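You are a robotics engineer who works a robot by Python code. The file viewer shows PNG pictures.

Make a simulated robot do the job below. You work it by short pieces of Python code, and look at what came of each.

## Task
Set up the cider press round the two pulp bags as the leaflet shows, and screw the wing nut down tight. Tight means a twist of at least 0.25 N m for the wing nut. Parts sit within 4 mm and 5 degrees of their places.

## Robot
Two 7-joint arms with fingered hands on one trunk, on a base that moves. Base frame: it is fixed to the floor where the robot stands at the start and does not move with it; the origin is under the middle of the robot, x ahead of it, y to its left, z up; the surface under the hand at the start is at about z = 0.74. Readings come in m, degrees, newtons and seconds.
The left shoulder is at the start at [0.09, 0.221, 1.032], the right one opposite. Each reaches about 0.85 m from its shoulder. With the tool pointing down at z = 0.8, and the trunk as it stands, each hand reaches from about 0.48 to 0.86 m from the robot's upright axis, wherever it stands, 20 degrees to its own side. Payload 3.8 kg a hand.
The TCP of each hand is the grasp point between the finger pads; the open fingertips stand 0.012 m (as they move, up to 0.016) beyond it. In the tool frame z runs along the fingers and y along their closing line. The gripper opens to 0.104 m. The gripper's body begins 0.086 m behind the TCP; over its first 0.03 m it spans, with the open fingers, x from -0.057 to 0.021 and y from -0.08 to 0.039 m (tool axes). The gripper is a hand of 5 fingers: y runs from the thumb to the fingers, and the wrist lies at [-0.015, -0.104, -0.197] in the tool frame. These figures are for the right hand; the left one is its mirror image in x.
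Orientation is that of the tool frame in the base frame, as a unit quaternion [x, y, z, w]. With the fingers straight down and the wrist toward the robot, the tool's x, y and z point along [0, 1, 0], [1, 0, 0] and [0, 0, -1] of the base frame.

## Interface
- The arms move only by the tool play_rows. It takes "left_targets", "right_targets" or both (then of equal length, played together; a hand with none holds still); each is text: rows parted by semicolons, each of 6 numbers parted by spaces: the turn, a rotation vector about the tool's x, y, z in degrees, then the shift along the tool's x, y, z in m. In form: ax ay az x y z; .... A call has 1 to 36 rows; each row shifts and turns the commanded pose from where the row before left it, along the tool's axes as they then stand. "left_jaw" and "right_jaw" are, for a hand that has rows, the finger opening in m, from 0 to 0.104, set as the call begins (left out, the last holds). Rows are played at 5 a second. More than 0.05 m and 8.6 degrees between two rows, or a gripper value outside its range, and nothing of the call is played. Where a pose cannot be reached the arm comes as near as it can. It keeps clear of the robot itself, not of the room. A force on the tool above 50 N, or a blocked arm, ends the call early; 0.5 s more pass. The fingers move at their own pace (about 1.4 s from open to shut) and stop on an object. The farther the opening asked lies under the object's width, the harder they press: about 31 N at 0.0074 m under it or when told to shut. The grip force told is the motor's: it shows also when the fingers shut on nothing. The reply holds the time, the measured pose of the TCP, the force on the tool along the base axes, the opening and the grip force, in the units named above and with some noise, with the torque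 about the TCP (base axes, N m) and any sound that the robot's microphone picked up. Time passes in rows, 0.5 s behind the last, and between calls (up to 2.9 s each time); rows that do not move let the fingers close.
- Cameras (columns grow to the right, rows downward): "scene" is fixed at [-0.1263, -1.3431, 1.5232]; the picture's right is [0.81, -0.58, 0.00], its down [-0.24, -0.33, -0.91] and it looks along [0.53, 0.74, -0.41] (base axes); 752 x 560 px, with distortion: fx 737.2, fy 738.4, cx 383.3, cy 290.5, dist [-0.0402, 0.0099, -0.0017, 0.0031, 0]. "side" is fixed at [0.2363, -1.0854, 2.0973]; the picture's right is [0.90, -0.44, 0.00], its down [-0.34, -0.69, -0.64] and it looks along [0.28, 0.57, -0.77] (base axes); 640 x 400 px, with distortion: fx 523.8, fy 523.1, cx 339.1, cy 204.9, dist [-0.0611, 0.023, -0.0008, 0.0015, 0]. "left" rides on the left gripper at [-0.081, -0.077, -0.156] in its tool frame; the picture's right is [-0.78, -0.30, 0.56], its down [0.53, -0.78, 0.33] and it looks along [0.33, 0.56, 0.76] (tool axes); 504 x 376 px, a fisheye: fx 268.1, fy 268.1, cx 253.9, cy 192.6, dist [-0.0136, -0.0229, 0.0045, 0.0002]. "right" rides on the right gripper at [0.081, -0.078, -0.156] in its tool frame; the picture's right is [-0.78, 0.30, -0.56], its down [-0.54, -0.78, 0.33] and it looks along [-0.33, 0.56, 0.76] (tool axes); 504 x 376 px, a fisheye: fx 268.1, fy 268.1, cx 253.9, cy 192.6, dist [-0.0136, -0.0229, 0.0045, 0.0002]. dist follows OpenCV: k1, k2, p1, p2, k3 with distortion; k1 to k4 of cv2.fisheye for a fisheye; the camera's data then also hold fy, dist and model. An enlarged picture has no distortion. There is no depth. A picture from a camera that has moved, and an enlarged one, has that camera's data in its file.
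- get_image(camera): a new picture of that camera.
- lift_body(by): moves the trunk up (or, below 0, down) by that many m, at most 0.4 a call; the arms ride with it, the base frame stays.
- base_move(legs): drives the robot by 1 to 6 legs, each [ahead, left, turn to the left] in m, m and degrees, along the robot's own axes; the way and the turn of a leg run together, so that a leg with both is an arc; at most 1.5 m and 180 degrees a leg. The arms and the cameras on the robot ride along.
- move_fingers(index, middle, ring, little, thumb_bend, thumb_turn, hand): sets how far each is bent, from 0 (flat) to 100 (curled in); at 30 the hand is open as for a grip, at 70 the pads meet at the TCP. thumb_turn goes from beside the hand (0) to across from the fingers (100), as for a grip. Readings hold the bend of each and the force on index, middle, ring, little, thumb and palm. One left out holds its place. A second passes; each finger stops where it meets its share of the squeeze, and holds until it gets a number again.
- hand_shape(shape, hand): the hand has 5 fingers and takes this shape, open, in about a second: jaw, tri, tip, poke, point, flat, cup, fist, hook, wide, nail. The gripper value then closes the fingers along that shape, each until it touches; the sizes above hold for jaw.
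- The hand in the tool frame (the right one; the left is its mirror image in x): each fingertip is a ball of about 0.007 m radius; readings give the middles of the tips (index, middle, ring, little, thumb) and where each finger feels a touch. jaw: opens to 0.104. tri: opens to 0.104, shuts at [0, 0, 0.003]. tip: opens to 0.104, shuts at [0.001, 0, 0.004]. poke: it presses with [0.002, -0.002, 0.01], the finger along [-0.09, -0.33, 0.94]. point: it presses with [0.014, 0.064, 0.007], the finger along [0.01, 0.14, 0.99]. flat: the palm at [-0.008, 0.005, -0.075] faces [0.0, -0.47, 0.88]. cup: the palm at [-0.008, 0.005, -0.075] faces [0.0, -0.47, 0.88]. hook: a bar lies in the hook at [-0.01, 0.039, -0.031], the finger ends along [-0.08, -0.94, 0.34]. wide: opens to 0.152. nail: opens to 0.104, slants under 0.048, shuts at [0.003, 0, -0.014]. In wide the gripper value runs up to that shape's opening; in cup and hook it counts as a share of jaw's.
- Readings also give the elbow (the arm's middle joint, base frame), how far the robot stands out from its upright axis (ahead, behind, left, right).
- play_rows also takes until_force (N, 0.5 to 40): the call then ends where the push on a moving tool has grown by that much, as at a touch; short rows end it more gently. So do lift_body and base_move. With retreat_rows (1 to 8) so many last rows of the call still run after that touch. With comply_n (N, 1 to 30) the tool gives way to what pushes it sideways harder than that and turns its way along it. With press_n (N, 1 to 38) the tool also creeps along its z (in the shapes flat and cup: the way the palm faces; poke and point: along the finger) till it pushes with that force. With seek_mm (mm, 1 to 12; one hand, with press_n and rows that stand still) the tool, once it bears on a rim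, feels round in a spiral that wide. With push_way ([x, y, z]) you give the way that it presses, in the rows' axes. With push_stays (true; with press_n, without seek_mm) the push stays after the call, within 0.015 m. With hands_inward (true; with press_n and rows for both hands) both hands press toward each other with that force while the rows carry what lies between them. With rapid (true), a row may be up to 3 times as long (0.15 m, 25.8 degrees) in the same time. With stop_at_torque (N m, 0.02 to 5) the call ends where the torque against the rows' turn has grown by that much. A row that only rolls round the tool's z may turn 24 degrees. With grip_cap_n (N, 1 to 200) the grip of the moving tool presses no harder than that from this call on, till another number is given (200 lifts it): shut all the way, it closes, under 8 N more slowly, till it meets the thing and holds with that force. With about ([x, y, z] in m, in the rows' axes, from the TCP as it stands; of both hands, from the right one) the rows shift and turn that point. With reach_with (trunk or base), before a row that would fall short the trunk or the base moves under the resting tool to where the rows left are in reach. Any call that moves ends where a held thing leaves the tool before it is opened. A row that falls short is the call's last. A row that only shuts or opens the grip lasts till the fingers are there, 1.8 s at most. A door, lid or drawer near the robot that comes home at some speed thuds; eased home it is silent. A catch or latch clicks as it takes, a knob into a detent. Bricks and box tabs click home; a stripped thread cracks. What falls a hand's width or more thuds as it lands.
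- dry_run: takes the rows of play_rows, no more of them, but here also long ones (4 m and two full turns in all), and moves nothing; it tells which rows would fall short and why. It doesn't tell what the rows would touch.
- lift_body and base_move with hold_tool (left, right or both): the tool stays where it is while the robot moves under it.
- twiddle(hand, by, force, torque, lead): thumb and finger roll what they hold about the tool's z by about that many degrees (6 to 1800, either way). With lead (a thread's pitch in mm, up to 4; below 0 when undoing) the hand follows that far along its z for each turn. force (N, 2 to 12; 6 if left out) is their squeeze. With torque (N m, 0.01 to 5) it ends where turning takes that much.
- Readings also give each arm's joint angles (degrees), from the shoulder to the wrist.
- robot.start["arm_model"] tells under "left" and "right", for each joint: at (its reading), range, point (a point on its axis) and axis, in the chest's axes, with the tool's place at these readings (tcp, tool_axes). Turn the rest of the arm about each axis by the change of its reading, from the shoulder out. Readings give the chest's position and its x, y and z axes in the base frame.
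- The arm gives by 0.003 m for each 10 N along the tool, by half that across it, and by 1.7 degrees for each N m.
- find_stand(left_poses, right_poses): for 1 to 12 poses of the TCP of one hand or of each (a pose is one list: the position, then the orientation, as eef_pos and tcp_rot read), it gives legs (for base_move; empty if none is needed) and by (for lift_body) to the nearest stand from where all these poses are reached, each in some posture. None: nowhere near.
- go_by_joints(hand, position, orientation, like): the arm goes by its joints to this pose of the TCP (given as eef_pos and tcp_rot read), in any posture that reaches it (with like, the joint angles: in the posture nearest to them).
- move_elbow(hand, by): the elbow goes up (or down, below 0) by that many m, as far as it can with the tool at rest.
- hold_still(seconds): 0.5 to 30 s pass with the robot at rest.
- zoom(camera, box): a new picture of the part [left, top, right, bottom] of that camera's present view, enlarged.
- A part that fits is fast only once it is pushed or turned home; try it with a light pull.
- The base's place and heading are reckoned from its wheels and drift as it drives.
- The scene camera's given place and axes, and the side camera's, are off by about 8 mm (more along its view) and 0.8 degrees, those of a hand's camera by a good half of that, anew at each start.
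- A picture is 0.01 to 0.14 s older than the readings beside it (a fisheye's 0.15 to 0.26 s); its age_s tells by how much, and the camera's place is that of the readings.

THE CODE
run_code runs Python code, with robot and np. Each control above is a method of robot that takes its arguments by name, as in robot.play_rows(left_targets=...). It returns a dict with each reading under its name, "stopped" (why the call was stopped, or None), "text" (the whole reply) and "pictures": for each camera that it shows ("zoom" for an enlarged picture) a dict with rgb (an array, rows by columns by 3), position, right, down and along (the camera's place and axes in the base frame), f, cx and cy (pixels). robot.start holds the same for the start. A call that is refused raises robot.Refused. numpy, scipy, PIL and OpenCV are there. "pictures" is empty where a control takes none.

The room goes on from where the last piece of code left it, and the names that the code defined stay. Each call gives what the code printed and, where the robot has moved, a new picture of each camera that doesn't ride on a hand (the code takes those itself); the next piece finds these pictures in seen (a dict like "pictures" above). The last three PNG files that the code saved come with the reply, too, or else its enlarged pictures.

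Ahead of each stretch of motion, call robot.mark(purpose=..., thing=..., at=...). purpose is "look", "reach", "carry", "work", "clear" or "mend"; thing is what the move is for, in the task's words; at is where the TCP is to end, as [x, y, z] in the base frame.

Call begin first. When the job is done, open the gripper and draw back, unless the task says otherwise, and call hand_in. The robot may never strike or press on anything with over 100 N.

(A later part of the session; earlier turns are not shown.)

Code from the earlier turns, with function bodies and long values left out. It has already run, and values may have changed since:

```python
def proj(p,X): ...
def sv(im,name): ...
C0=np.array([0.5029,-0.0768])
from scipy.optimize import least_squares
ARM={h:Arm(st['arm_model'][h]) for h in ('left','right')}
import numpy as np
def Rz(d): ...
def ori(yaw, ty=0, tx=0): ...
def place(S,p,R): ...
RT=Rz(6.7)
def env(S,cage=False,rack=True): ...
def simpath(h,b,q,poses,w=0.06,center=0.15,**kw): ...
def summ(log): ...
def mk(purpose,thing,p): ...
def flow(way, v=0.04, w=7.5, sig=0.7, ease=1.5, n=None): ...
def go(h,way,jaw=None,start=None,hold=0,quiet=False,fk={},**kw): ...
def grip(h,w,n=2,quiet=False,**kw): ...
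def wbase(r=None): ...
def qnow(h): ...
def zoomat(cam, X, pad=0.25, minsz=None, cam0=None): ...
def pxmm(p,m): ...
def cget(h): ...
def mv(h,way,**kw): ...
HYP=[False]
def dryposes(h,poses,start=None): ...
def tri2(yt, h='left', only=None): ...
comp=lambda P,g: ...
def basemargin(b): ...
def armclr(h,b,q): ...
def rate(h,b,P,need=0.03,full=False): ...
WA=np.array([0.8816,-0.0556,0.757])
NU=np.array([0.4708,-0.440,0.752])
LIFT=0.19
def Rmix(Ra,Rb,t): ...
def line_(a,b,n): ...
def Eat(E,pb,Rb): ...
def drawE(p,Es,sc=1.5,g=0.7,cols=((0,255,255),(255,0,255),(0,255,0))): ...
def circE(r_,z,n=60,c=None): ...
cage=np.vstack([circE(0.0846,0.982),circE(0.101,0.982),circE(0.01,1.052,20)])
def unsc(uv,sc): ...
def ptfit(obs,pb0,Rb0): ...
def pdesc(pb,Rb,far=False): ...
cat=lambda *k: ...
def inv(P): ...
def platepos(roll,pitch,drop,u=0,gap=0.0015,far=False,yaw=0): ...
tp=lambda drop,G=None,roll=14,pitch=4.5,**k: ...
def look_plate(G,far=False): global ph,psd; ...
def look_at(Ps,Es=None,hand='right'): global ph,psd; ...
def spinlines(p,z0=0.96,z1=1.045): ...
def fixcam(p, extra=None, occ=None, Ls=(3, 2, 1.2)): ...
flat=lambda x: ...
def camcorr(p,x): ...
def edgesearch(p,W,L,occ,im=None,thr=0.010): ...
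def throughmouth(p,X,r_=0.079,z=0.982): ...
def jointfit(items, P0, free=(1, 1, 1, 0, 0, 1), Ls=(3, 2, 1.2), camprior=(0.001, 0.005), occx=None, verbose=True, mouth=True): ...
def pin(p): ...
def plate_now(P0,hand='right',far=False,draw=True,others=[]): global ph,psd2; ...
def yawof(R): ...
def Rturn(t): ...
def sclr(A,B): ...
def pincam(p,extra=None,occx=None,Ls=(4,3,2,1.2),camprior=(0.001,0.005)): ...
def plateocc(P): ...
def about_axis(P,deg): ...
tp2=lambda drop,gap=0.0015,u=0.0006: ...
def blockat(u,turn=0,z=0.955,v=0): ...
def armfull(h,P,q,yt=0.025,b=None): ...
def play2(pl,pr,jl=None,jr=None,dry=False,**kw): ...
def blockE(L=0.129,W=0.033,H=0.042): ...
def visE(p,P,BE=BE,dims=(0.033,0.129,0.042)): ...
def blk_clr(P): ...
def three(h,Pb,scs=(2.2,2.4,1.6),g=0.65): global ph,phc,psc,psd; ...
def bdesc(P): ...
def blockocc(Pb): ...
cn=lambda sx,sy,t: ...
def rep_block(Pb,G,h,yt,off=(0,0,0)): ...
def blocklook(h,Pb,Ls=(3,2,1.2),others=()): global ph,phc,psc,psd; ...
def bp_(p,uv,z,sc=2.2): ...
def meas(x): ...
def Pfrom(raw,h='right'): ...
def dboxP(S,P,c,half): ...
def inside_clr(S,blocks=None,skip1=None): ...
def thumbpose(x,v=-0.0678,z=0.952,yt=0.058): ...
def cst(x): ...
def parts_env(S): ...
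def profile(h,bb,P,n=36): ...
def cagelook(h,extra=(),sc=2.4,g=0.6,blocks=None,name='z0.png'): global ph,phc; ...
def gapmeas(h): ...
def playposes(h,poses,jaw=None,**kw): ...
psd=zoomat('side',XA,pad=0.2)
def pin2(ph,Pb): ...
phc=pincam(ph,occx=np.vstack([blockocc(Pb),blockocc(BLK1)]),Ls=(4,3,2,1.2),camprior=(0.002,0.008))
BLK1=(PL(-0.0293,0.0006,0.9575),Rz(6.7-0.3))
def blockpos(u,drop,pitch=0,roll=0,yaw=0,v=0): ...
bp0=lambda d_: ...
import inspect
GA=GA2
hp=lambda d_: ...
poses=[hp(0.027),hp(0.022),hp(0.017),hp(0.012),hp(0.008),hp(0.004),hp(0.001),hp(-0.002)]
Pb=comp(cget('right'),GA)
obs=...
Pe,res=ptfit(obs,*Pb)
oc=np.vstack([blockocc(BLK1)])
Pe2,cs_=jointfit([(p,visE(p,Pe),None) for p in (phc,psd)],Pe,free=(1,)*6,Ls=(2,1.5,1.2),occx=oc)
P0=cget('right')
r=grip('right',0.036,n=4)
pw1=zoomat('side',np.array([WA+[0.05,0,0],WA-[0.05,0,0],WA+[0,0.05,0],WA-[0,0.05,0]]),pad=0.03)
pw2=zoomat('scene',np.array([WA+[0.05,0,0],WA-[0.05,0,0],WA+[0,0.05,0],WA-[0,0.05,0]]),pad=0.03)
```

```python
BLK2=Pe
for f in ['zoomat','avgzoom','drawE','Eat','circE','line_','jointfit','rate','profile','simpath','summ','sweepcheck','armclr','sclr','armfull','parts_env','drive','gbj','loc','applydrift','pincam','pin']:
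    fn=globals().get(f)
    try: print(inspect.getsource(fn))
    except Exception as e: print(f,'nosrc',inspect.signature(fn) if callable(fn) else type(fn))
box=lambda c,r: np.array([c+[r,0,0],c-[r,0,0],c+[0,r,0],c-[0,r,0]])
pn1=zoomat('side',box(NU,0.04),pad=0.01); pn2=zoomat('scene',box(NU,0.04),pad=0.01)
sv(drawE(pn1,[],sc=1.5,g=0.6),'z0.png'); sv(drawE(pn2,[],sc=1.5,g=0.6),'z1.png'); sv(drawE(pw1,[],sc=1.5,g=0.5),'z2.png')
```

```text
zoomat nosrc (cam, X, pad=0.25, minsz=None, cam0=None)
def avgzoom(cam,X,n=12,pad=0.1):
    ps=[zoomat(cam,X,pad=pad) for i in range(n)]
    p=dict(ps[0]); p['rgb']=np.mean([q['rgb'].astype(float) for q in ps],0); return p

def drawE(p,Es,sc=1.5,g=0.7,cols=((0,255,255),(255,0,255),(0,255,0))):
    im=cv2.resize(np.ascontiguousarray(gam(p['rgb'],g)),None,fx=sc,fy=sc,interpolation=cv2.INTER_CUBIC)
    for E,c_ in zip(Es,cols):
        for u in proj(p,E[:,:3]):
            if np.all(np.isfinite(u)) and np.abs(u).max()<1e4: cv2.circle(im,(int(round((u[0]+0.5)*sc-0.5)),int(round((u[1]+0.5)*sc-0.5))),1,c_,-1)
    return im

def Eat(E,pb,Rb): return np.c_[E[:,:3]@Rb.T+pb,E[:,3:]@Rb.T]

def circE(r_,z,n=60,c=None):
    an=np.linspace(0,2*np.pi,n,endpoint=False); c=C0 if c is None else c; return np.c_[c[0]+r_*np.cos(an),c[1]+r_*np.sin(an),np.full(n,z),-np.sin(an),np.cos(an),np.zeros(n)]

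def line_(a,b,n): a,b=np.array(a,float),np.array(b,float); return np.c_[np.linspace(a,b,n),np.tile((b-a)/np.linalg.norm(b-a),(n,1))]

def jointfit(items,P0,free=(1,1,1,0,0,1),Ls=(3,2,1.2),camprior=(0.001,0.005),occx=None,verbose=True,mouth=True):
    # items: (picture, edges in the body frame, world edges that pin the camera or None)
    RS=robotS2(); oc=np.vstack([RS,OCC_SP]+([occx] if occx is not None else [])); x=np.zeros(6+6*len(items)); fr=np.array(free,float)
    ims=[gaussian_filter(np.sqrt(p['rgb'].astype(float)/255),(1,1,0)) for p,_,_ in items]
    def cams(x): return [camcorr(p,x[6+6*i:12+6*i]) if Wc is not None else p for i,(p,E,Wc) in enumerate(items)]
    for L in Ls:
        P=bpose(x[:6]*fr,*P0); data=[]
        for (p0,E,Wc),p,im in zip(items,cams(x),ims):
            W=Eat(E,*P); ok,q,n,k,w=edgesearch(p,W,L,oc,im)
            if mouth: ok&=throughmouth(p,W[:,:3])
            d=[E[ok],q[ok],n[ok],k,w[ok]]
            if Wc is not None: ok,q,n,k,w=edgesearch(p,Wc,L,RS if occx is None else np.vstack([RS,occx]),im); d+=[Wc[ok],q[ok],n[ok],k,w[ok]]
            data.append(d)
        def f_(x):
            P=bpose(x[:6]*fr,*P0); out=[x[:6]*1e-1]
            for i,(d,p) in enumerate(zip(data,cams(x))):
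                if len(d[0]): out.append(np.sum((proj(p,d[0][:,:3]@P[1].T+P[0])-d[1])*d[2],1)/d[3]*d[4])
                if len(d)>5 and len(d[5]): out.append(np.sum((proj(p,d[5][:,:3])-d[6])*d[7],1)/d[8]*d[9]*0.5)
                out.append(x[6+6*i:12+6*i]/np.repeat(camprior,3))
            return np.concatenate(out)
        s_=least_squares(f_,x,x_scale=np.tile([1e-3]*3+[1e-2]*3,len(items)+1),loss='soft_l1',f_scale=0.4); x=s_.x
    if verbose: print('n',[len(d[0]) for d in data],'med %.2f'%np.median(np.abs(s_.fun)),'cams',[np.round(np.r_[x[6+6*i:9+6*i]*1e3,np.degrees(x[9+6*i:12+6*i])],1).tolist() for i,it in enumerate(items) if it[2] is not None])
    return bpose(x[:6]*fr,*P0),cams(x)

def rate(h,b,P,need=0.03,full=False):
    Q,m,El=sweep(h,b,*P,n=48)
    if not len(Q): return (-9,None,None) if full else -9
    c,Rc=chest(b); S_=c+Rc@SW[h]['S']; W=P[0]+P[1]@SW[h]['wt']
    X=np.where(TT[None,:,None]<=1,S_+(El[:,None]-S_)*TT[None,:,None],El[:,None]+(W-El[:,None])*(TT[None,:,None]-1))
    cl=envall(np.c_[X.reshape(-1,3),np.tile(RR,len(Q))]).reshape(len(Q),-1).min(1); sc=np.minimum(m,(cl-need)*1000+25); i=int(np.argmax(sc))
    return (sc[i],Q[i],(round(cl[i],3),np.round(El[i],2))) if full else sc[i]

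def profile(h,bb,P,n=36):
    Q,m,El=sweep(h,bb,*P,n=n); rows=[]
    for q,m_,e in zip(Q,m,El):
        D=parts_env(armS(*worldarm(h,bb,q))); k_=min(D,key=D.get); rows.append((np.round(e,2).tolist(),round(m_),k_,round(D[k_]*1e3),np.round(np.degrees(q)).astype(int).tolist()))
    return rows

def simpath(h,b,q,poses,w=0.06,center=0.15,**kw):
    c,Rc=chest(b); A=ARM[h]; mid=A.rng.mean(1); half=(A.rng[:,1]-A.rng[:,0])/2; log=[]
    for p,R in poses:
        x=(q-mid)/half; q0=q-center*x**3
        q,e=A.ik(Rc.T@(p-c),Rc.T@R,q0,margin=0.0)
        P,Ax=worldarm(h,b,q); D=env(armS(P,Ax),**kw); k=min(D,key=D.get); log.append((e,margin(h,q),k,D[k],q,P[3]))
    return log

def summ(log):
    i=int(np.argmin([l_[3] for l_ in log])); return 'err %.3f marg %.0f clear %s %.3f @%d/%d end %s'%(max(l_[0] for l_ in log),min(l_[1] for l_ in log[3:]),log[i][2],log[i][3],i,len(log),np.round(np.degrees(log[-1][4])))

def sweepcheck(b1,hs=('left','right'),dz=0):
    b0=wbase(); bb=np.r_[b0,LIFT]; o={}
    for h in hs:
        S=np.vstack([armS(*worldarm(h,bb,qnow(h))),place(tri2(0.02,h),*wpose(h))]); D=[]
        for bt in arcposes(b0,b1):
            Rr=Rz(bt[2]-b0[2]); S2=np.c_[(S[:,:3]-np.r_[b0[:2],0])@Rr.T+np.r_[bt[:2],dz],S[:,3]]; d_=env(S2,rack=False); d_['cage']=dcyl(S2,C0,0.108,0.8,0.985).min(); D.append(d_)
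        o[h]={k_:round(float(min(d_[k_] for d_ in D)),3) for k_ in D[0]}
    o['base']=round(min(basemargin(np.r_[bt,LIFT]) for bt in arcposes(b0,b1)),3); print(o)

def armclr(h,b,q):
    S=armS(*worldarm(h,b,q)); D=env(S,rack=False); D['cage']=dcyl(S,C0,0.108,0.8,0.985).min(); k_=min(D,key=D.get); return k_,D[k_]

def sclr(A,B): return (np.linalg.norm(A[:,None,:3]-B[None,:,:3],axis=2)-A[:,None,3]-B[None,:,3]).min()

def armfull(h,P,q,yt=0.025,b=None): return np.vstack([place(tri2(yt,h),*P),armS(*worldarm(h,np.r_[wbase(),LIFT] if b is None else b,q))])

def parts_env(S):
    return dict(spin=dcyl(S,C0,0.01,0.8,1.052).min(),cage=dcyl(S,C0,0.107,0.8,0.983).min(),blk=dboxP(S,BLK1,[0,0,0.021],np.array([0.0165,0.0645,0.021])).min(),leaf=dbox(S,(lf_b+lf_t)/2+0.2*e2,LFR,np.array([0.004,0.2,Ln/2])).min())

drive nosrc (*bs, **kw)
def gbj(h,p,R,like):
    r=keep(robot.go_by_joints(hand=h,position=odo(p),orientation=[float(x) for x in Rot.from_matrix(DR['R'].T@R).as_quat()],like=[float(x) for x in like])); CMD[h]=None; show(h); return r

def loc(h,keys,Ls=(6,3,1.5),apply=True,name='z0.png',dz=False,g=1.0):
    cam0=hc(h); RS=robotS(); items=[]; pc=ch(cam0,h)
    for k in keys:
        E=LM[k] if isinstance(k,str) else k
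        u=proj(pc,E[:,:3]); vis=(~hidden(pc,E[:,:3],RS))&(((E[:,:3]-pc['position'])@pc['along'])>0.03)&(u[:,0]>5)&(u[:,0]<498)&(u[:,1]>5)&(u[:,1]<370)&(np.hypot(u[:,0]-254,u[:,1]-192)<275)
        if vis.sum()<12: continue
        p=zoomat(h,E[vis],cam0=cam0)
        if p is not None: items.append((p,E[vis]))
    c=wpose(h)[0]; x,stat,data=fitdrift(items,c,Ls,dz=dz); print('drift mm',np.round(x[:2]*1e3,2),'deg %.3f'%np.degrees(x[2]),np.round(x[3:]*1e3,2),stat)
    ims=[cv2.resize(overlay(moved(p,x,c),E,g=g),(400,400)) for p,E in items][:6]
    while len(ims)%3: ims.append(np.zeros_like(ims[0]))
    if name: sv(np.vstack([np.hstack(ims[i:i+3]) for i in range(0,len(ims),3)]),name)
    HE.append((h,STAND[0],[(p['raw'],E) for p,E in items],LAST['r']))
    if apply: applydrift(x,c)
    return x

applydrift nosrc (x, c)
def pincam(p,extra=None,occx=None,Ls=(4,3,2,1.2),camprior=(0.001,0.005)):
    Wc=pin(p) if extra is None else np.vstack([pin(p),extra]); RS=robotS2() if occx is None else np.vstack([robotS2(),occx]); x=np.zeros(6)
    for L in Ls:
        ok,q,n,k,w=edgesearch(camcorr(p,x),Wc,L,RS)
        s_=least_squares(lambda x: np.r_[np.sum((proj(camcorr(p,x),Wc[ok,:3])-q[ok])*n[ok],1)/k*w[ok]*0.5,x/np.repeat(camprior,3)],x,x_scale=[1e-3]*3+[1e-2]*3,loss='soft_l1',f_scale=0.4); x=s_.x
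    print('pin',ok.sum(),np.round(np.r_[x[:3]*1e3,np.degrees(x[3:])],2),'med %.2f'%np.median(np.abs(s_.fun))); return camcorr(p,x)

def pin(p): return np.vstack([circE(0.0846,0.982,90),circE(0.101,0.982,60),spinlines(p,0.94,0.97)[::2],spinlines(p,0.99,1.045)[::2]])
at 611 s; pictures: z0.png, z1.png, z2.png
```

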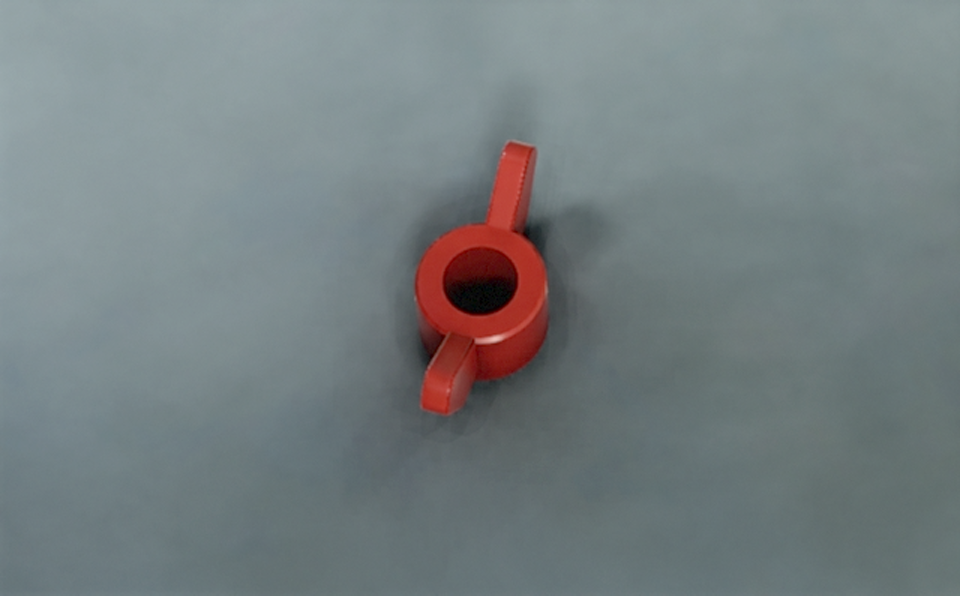

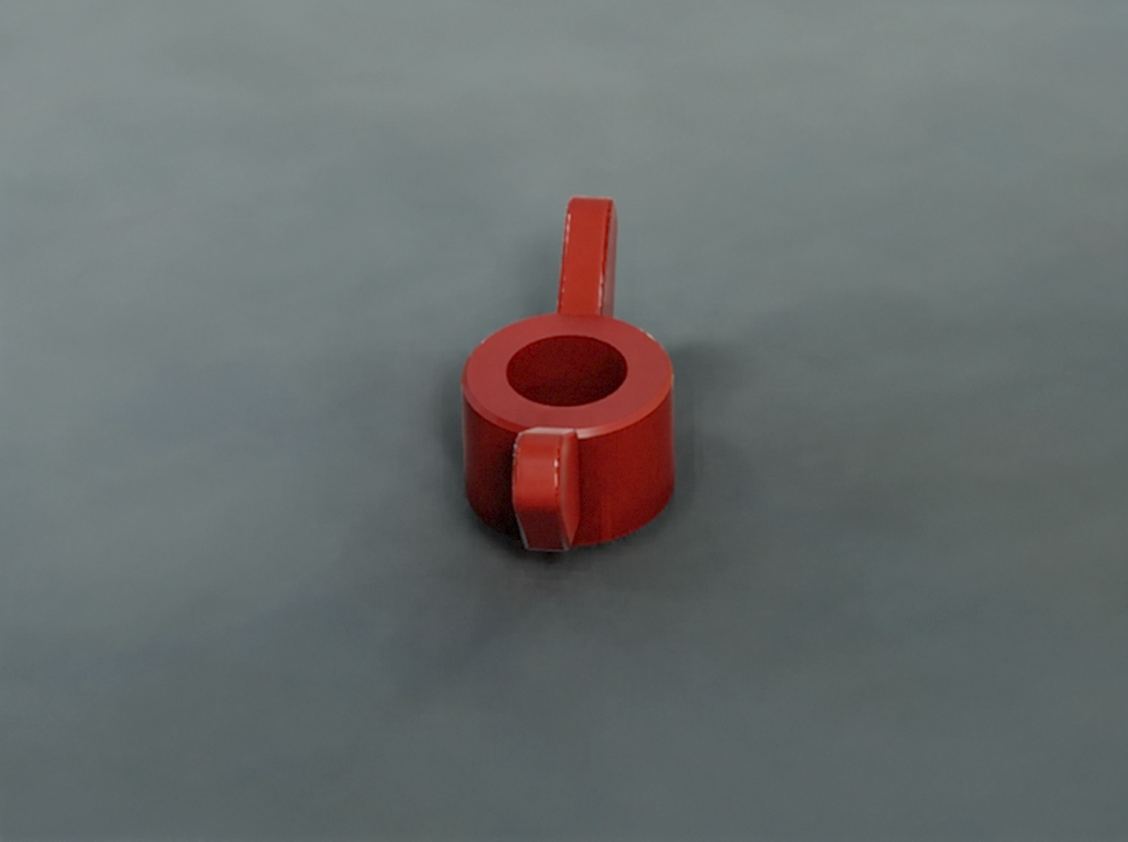

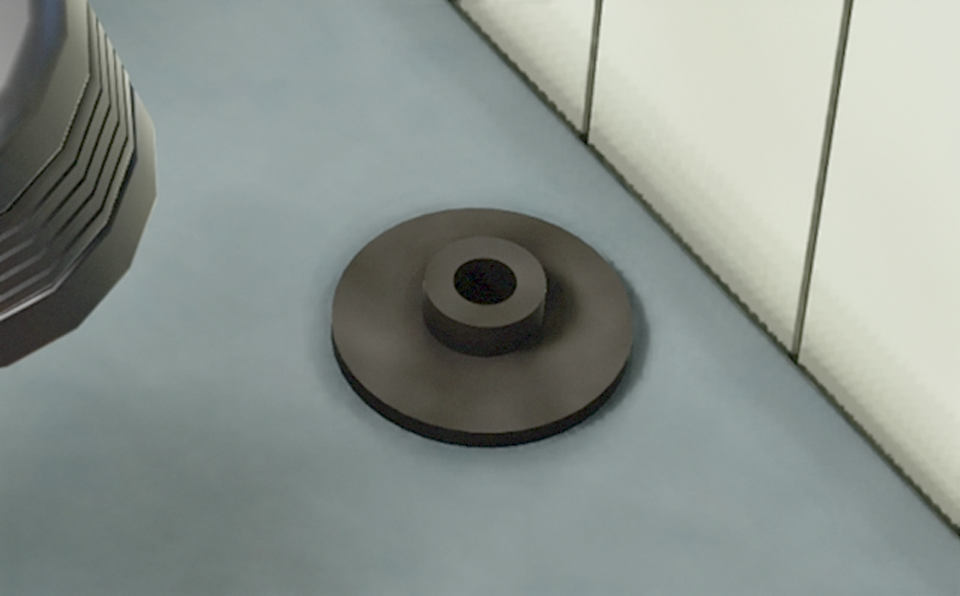

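```python
def cdist(p,uv,c,r_,z):
    X=circE(r_,z,720,c)[:,:3]; U=proj(p,X); d=np.linalg.norm(U-uv,axis=1); i=int(np.argmin(d)); t=U[(i+1)%720]-U[i-1]; t/=np.linalg.norm(t)
    return np.cross(t,uv-U[i])/pxmm(p,X[i])
Wobs=[(pw2,'dt',[(353,466),(779,466),(566,557)]),(pw2,'db',[(566,587)]),(pw2,'ht',[(482,393),(651,393),(566,357),(566,429)]),(pw2,'hb',[(566,486)]),(pw2,'bo',[(522,393),(611,393),(566,374),(566,412)]),
      (pw1,'dt',[(332,318),(633,320),(484,207),(484,432)]),(pw1,'db',[(484,446)]),(pw1,'ht',[(423,282),(547,282),(485,236),(485,327)]),(pw1,'hb',[(484,356)]),(pw1,'bo',[(454,281),(517,281),(485,258),(485,305)])]
def fW(x):
    c=x[:2]; z0=x[2]; m={'dt':(x[3],z0+x[4]),'db':(x[3],z0),'ht':(x[5],z0+x[6]),'hb':(x[5],z0+x[4]),'bo':(x[7],z0+x[6])}
    return np.array([cdist(p,unsc(uv,1.5),c,*m[k]) for p,k,uvs in Wobs for uv in uvs])
s_=least_squares(fW,[0.8816,-0.0556,0.739,0.05,0.008,0.0195,0.023,0.0105],x_scale=1e-3,diff_step=None); print(np.round(s_.x,4),np.round(s_.fun,1)); WX=s_.x
Nobs=[(pn2,'ht',[(462,376),(674,378)]),(pn2,'hb',[(600,541),(655,520),(490,523)]),(pn2,'bo',[(506,371),(627,371),(566,335),(566,406)]),
      (pn1,'ht',[(416,288),(549,290)]),(pn1,'hb',[(490,379),(530,365)]),(pn1,'bo',[(443,281),(518,281),(481,247),(481,315)])]
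def fN(x):
    c=x[:2]; z0=x[2]; m={'ht':(x[3],z0+x[4]-0.002),'hb':(x[3],z0),'bo':(x[5],z0+x[4])}
    return np.array([cdist(p,unsc(uv,1.5),c,*m[k]) for p,k,uvs in Nobs for uv in uvs])
s_=least_squares(fN,[0.4708,-0.44,0.739,0.017,0.022,0.01],x_scale=1e-3); print(np.round(s_.x,4),np.round(s_.fun,1)); NX=s_.x
def tri_(obs):
    s=least_squares(lambda X: np.concatenate([(proj(p,X[None])[0]-unsc(uv,1.5))/pxmm(p,X) for p,uv in obs]),NU,x_scale=1e-3); return np.round(s.x,4),np.round(s.fun,1)
print('far wing top',tri_([(pn1,(521,143)),(pn2,(591,198))]))
print('near wing top',tri_([(pn1,(441,383)),(pn2,(538,445))]))
print('near wing tip low',tri_([(pn1,(436,412)),(pn2,(536,505))]))
```

```text
[ 0.882  -0.0551  0.7384  0.05    0.0089  0.0198  0.0254  0.0104] [ 0.1 -0.2  1.3  0.3 -0.1 -0.1  0.   0.  -1.7 -0.  -0.  -0.   0.1 -0.2 -0.2 -0.8  0.9 -0.4  0.7  0.6  0.4  0.3 -1.2 -0.2  0.1  0.   0.1]
[ 0.4712 -0.4398  0.7383  0.0182  0.0228  0.0102] [ 0.1 -0.2 -0.1  0.2 -0.2  0.4 -0.2 -0.   0.  -0.4  0.3 -0.2  0.6  0.2 -0.2 -0.1 -0. ]
far wing top (array([ 0.4963, -0.4106,  0.7698]), array([-0.1, -0. ,  0.1,  0. ]))
near wing top (array([ 0.4472, -0.4674,  0.7719]), array([-0.5, -0.2,  0.5,  0.1]))
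near wing tip low (array([ 0.4441, -0.4706,  0.7631]), array([-0.3, -0.1,  0.3,  0.1]))
at 611 s; pictures: none, as the robot has not moved
```

```python
WA=np.array([0.882,-0.0553,0.739]); NU=np.array([0.4712,-0.4398,0.739]); NYAW=49.2
print(HYP, wbase(), LIFT)
print(np.degrees(ARM['right'].rng))
print(np.round(ori(0),2),np.round(ori(90),2))
HYP[0]=True
SPZ=np.r_[C0,1.06]
for b in [(0.076,-0.379,78,0.19),(0.076,-0.379,78,0.33),(0.076,-0.379,78,0.44),(0.06,-0.35,55,0.19),(0.06,-0.35,55,0.33),(0.06,-0.35,55,0.44),(0.05,-0.30,28,0.19),(0.05,-0.30,28,0.33),(0.05,-0.30,28,0.44)]:
    b=np.array(b)
    print(b,'bm %.3f'%basemargin(b))
    print('  spindle',[(y,int(round(rate('right',b,(SPZ,ori(y)))))) for y in range(-150,211,30)])
    print('  washer ',[(y,int(round(rate('right',b,(WA+[0,0,0.022],ori(y)))))) for y in range(-30,121,30)])
    print('  nut    ',[(y,int(round(rate('right',b,(NU+[0,0,0.016],ori(y)))))) for y in (-131,-41,49,139)])
HYP[0]=False
```

```text
[False] [ 0.0764 -0.3793 77.9991] 0.19
[[ -66.  170.]
 [ -23.  147.]
 [-147.  147.]
 [   2.  144.]
 [-164.  164.]
 [-115.  115.]
 [-172.  172.]]
[[ 0.  1.  0.]
 [ 1.  0.  0.]
 [ 0.  0. -1.]] [[-1.  0.  0.]
 [ 0.  1.  0.]
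 [ 0.  0. -1.]]
[ 0.076 -0.379 78.     0.19 ] bm 0.033
  spindle [(-150, 13), (-120, 6), (-90, 3), (-60, 5), (-30, 7), (0, 15), (30, 8), (60, 7), (90, 14), (120, 24), (150, 35), (180, 24), (210, 13)]
  washer  [(-30, 30), (0, 56), (30, 58), (60, 45), (90, -9), (120, -9)]
  nut     [(-131, 4), (-41, -9), (49, 0), (139, 16)]
[ 0.076 -0.379 78.     0.33 ] bm 0.038
  spindle [(-150, 25), (-120, 17), (-90, 12), (-60, 12), (-30, 16), (0, 15), (30, 7), (60, 6), (90, 12), (120, 24), (150, 36), (180, 36), (210, 25)]
  washer  [(-30, -9), (0, -9), (30, -9), (60, -9), (90, -9), (120, -9)]
  nut     [(-131, 30), (-41, 8), (49, 3), (139, 37)]
[ 0.076 -0.379 78.     0.44 ] bm 0.038
  spindle [(-150, 25), (-120, 20), (-90, 14), (-60, 15), (-30, 14), (0, 18), (30, 13), (60, 12), (90, 18), (120, 29), (150, 42), (180, 38), (210, 25)]
  washer  [(-30, -9), (0, -9), (30, -9), (60, -9), (90, -9), (120, -9)]
  nut     [(-131, 55), (-41, 19), (49, 37), (139, 56)]
[ 0.06 -0.35 55.    0.19] bm 0.016
  spindle [(-150, 7), (-120, 0), (-90, 2), (-60, 6), (-30, 10), (0, 15), (30, 21), (60, 20), (90, 26), (120, 37), (150, 32), (180, 19), (210, 7)]
  washer  [(-30, -9), (0, -9), (30, 25), (60, -9), (90, -9), (120, -9)]
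  nut     [(-131, 10), (-41, -9), (49, -9), (139, 16)]
[ 0.06 -0.35 55.    0.33] bm 0.027
  spindle [(-150, 16), (-120, 11), (-90, 9), (-60, 14), (-30, 18), (0, 23), (30, 22), (60, 21), (90, 28), (120, 40), (150, 43), (180, 29), (210, 16)]
  washer  [(-30, -9), (0, -9), (30, -9), (60, -9), (90, -9), (120, -9)]
  nut     [(-131, 38), (-41, 19), (49, 22), (139, 41)]
[ 0.06 -0.35 55.    0.44] bm 0.027
  spindle [(-150, 22), (-120, 16), (-90, 14), (-60, 17), (-30, 19), (0, 26), (30, 27), (60, 26), (90, 33), (120, 46), (150, 51), (180, 34), (210, 22)]
  washer  [(-30, -9), (0, -9), (30, -9), (60, -9), (90, -9), (120, -9)]
  nut     [(-131, 47), (-41, 35), (49, 39), (139, 67)]
[ 0.05 -0.3  28.    0.19] bm 0.030
  spindle [(-150, -9), (-120, -9), (-90, -9), (-60, 12), (-30, 19), (0, 25), (30, 32), (60, 35), (90, 43), (120, 38), (150, 30), (180, 11), (210, -9)]
  washer  [(-30, -9), (0, -9), (30, -9), (60, -9), (90, -9), (120, -9)]
  nut     [(-131, 18), (-41, -9), (49, 2), (139, 28)]
[ 0.05 -0.3  28.    0.33] bm 0.045
  spindle [(-150, -9), (-120, -9), (-90, 6), (-60, 15), (-30, 23), (0, 31), (30, 37), (60, 38), (90, 47), (120, 49), (150, 37), (180, 18), (210, -9)]
  washer  [(-30, -9), (0, -9), (30, -9), (60, -9), (90, -9), (120, -9)]
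  nut     [(-131, 31), (-41, 29), (49, 30), (139, 55)]
[ 0.05 -0.3  28.    0.44] bm 0.045
  spindle [(-150, -9), (-120, -9), (-90, 7), (-60, 16), (-30, 25), (0, 32), (30, 43), (60, 43), (90, 52), (120, 52), (150, 39), (180, 18), (210, -9)]
  washer  [(-30, -9), (0, -9), (30, -9), (60, -9), (90, -9), (120, -9)]
  nut     [(-131, 38), (-41, 43), (49, 56), (139, 56)]
at 611 s; pictures: none, as the robot has not moved
```

```python
P0=cget('right'); U_=RT[:,0]
YW=25
def wpre(z,yaw=YW): return (np.r_[WA[:2],z],ori(yaw))
way=[(P0[0]-0.0015*U_+[0,0,0.005],P0[1],0.008),(P0[0]-0.002*U_+[0,0,0.03],P0[1],0.015),(P0[0]+0.03*U_+[0,0,0.065],Rmix(P0[1],ori(YW),0.15),0.03),
     (np.array([0.70,-0.04,1.03]),Rmix(P0[1],ori(YW),0.6),0.045),(np.array([0.85,-0.053,0.89]),ori(YW),0.045),wpre(0.815)+(0.03,)]
poses=flow([P0]+way) if False else None
try:
    poses=flow([P0]+way); print(len(poses))
except Exception as e: print(e)
import dis
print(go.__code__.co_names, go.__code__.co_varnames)
bb=np.r_[wbase(),LIFT]
log=simpath('right',bb,qnow('right'),[p[:2] for p in poses],rack=False); print(summ(log))
for P,l_ in zip(poses,log):
    S=place(tri2(0.025,'right'),*P[:2]); D=inside_clr(S,[BLK1,BLK2]); D.pop('top'); E=env(S,rack=False); A=armclr('right',bb,l_[4])
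    print(np.round(P[0],3),{k:round(v*1e3,1) for k,v in {**D,**E}.items() if v<0.03},A[0],round(A[1],3),round(l_[1]))
print(dryposes('right',[p[:2] for p in poses]))
for y in (5,15,25,35,45): print(y,{k:round(v*1e3) for k,v in env(place(tri2(0.04,'right'),*wpre(0.7615,y))).items() if k in('wall','table')})
```

```text
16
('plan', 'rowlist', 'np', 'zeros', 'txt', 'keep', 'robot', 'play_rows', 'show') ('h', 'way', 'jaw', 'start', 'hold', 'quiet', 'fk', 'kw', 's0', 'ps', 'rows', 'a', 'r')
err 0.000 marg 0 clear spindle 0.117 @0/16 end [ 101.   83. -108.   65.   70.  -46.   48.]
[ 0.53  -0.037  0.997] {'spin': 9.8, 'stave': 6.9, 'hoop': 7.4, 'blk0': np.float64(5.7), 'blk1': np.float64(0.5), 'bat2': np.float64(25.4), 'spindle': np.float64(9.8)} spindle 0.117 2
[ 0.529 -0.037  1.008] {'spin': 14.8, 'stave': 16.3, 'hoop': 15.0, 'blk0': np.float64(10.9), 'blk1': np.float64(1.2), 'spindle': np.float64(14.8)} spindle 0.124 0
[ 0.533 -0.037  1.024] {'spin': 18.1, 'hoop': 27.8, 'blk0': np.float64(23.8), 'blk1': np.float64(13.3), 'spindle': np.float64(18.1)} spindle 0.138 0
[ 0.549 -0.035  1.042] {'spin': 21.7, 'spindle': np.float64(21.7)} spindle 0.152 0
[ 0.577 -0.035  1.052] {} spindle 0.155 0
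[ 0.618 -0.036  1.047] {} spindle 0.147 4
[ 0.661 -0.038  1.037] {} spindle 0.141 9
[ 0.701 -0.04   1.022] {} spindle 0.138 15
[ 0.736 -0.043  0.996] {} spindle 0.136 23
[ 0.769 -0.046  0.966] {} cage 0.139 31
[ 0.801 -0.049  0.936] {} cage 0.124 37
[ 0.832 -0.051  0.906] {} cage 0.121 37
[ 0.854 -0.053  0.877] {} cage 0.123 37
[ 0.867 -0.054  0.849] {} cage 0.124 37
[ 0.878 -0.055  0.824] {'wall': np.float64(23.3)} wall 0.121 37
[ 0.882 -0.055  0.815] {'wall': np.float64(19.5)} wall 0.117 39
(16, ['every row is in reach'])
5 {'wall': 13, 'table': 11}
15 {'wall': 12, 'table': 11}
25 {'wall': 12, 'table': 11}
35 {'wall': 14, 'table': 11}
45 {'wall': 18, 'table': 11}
at 611 s; pictures: scene, side
```

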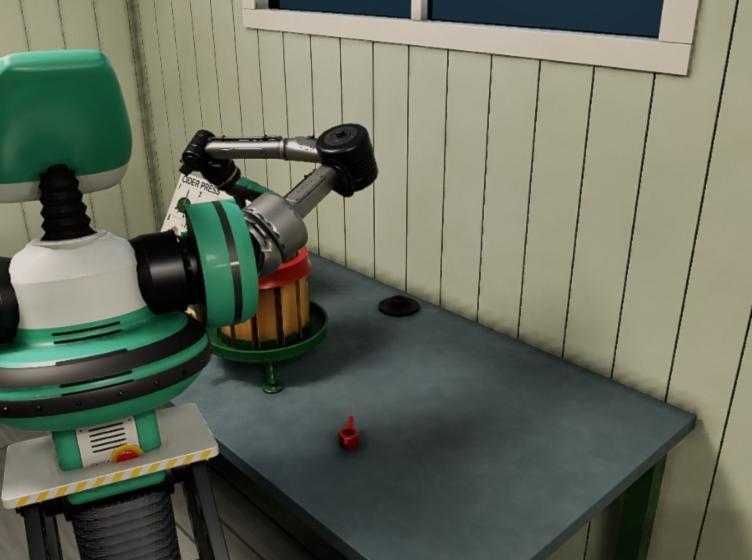

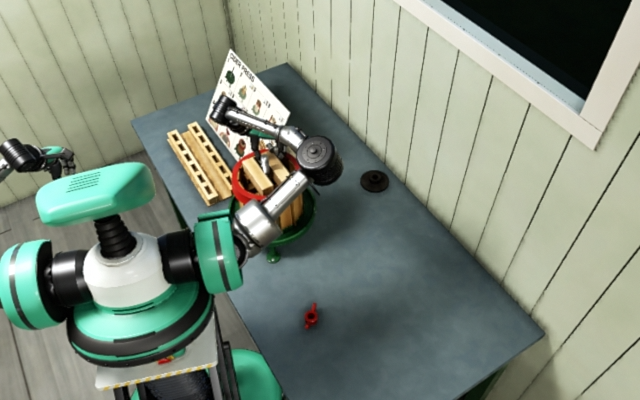

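```python
YW=35
poses=[(P0[0]-0.001*U_+[0,0,0.001],P0[1]),(P0[0]-0.002*U_+[0,0,0.006],P0[1]),(P0[0]-0.002*U_+[0,0,0.015],P0[1]),(P0[0]-0.001*U_+[0,0,0.027],P0[1]),(P0[0]+0.007*U_+[0,0,0.041],Rz(1.5)@P0[1]),(P0[0]+0.024*U_+[0,0,0.052],Rz(3.5)@P0[1])]
print(dryposes('right',poses))
mk('clear','block',poses[-1][0])
r=playposes('right',poses,0.036)
Pe=blocklook('right',BLK2,others=(BLK1,))
```

```text
(6, ['every row is in reach'])
right t=612.2 stop: None p [ 0.5558 -0.0332  1.0465] yaw 11.3 z [ 0.019 -0.292 -0.956] F [0.2, -0.5, -0.2] M [0.02, 0.02, 0.02] w 0.0359 g 0.2 [0.1, 0.0, 0.0, 0.1, 0.1, 0.0] q [153.7, 63.1, -128.8, 109.1, 81.1, -114.3, 91.3] 
   >> right joints allow a turn about the tool's z of: [30.0, -170.0]
   >> stops so far: 2
pin 110 [-4.18  2.06  0.24  0.   -0.61 -0.08] med 0.15
n [79, 49, 0] med 0.22 cams []
plan  uvz [ 29.2  -1.1 957.7] yaw -0.73  +v end up 0.18  +u side up -0.54
edges uvz [ 31.2  -0.8 958.5] yaw -1.69  +v end up -0.39  +u side up 0.80 {'spin': 4.1, 'stave': 0.9, 'hoop': 4.3}
at 612 s; pictures: scene, side, z0.png, z1.png
```

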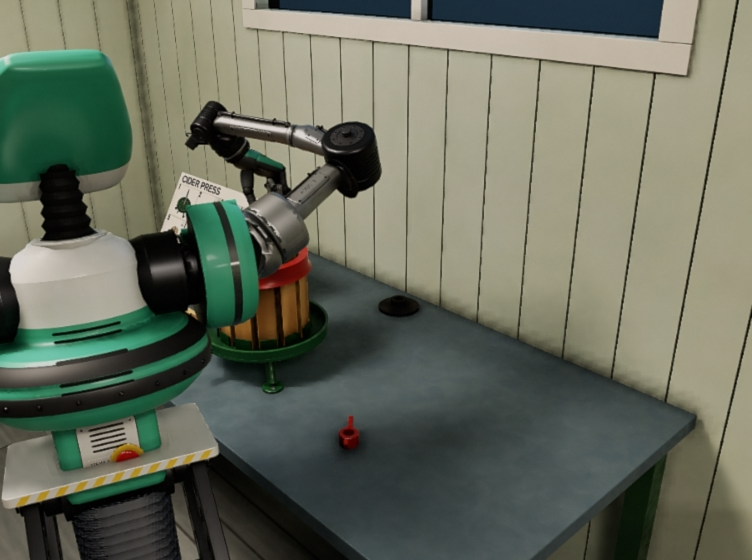

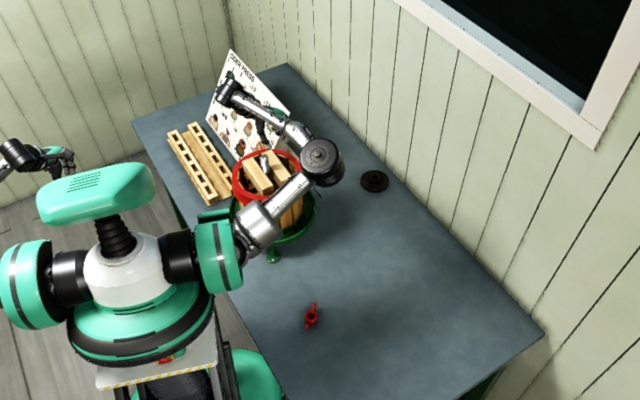

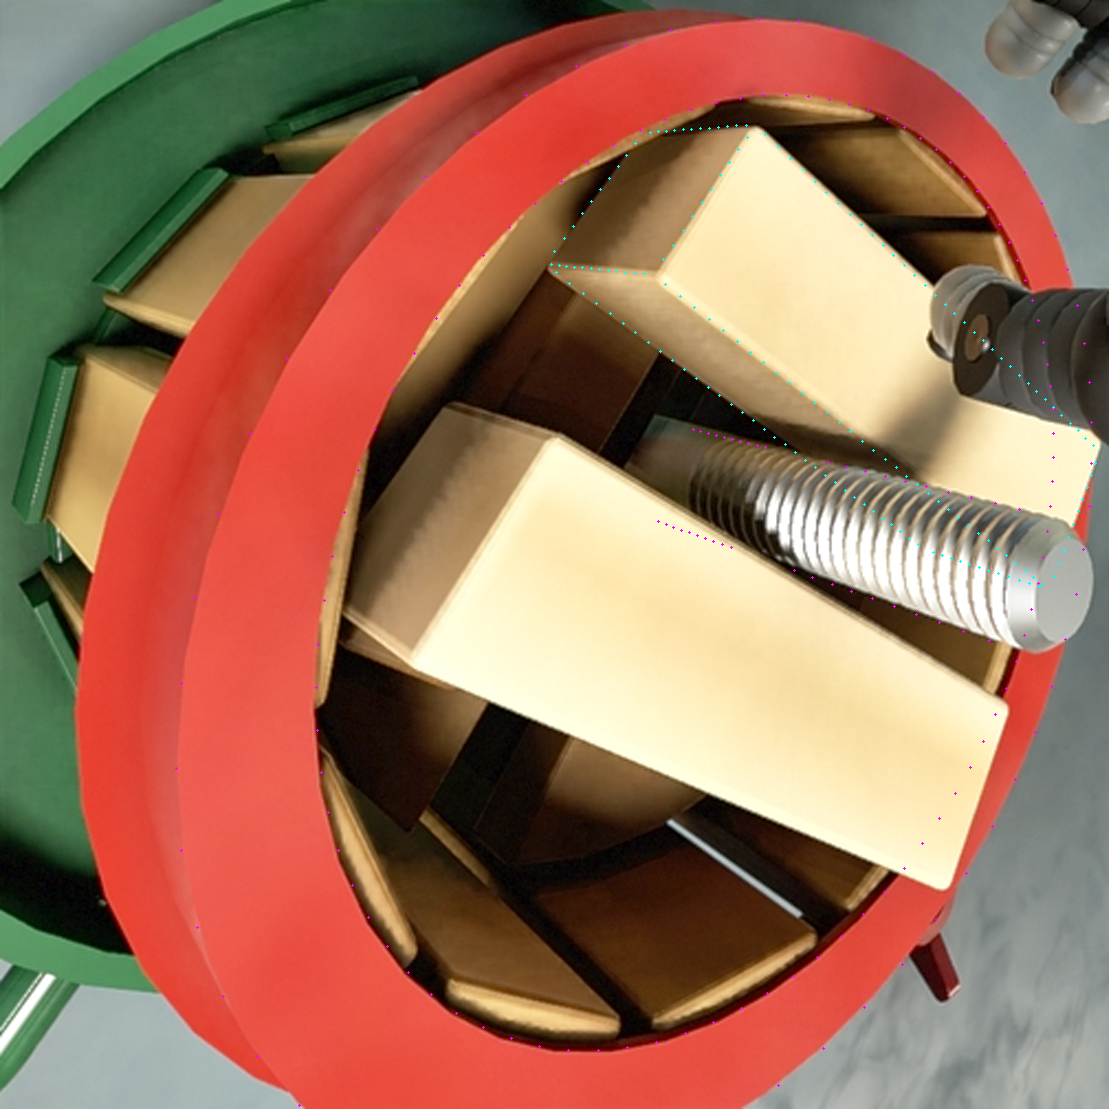

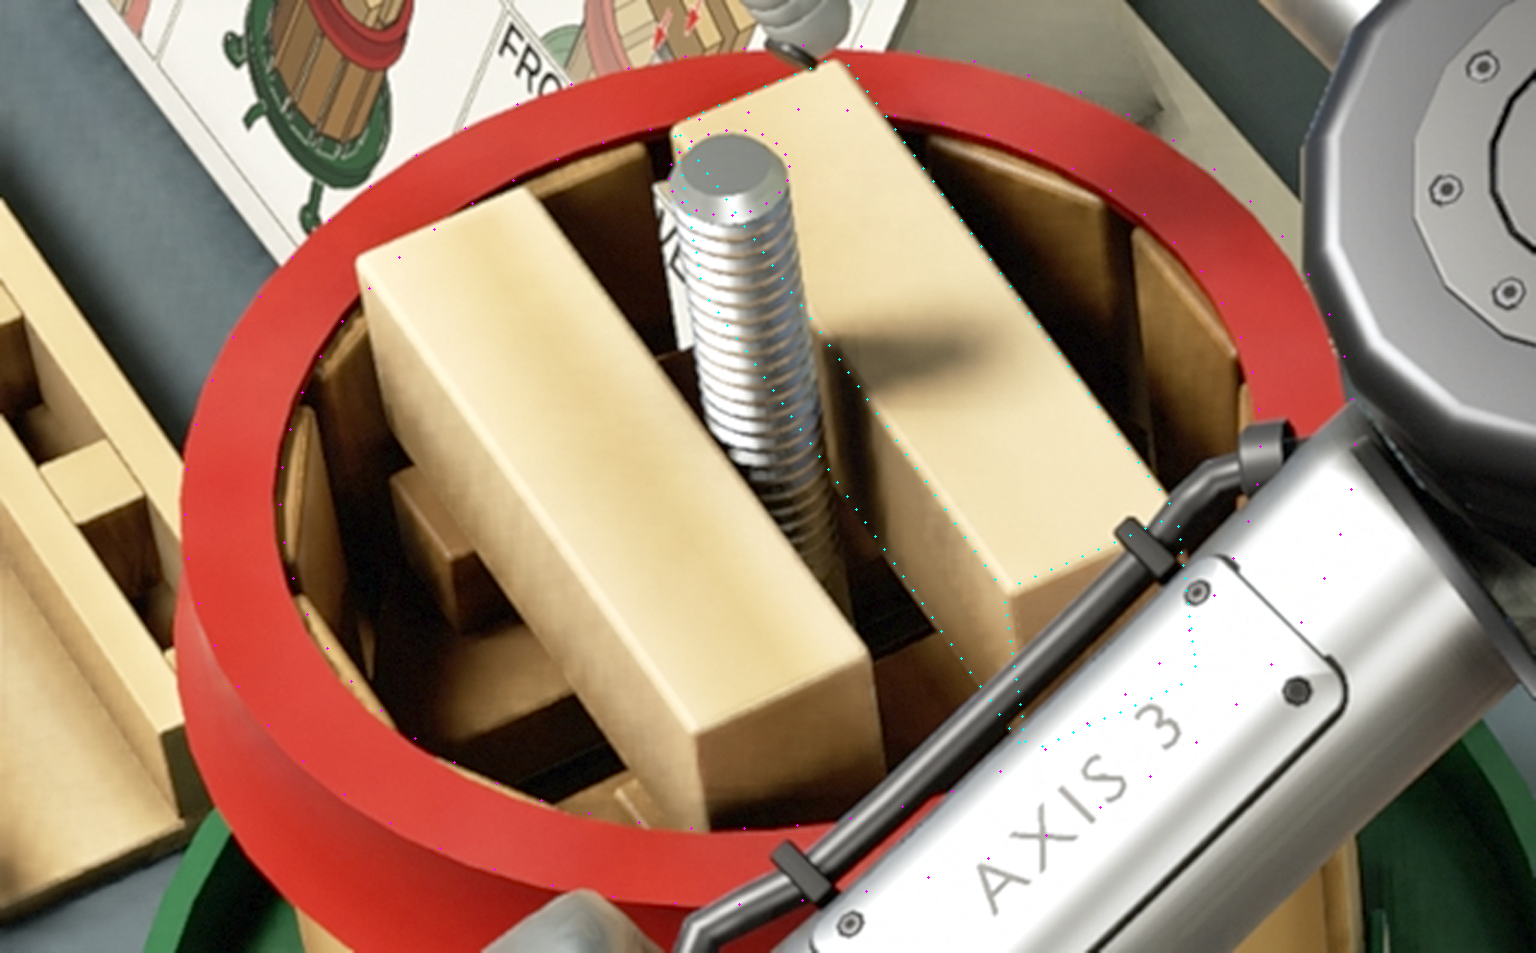

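```python
BLK2=Pe
P0=cget('right')
way=[(np.array([0.70,-0.04,1.035]),Rmix(P0[1],ori(YW),0.55),0.045),(np.array([0.855,-0.053,0.89]),ori(YW),0.045),wpre(0.81,YW)+(0.03,)]
poses=flow([P0]+way); print(len(poses))
log=simpath('right',bb,qnow('right'),[p[:2] for p in poses],rack=False); print(summ(log))
print(min(env(place(tri2(0.039,'right'),*P[:2]),rack=False)['wall'] for P in poses), min(min(inside_clr(place(tri2(0.039,'right'),*P[:2]),[BLK1,BLK2])[k] for k in ('spin','hoop','blk1')) for P in poses))
n_,t_=dryposes('right',[p[:2] for p in poses]); print(t_)
assert t_==['every row is in reach']
mk('reach','washer',way[-1][0])
r=mv('right',way,jaw=0.06)
def WE(c=(0,0),z0=0.0): return np.vstack([circE(0.05,z0+0.0075,48,c),circE(0.0198,z0+0.025,36,c),circE(0.0104,z0+0.025,24,c)])
ph=zoomat('right',WE(WA,0.739)[:,:3],pad=0.35)
sv(drawE(ph,[WE(WA,0.739)],sc=2.0,g=0.55),'z0.png')
psd=zoomat('side',cage[:,:3],pad=0.05); psc=zoomat('scene',cage[:,:3],pad=0.05)
sv(drawE(psd,[Eat(visE(psd,BLK1),*BLK1),Eat(visE(psd,BLK2),*BLK2)],sc=2.2),'z1.png')
```

```text
13
err 0.000 marg 15 clear wall 0.108 @12/13 end [ 100.   84. -108.   63.   79.  -40.   32.]
0.014742021445439691 0.022161384113211637
['every row is in reach']
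right t=615.1 stop: None p [ 0.8827 -0.0546  0.8109] yaw 35.2 z [-0.    -0.002 -1.   ] F [-0.2, -0.2, -0.6] M [-0.01, 0.01, -0.01] w 0.0587 g 0.1 [0.1, 0.0, 0.1, 0.0, 0.0, 0.0] q [119.7, 82.9, -130.3, 62.7, 83.1, -38.3, 31.3] 
   >> right joints allow a turn about the tool's z of: [70.0, -40.0]
   >> stops so far: 2
at 615 s; pictures: scene, side, z0.png, z1.png
```

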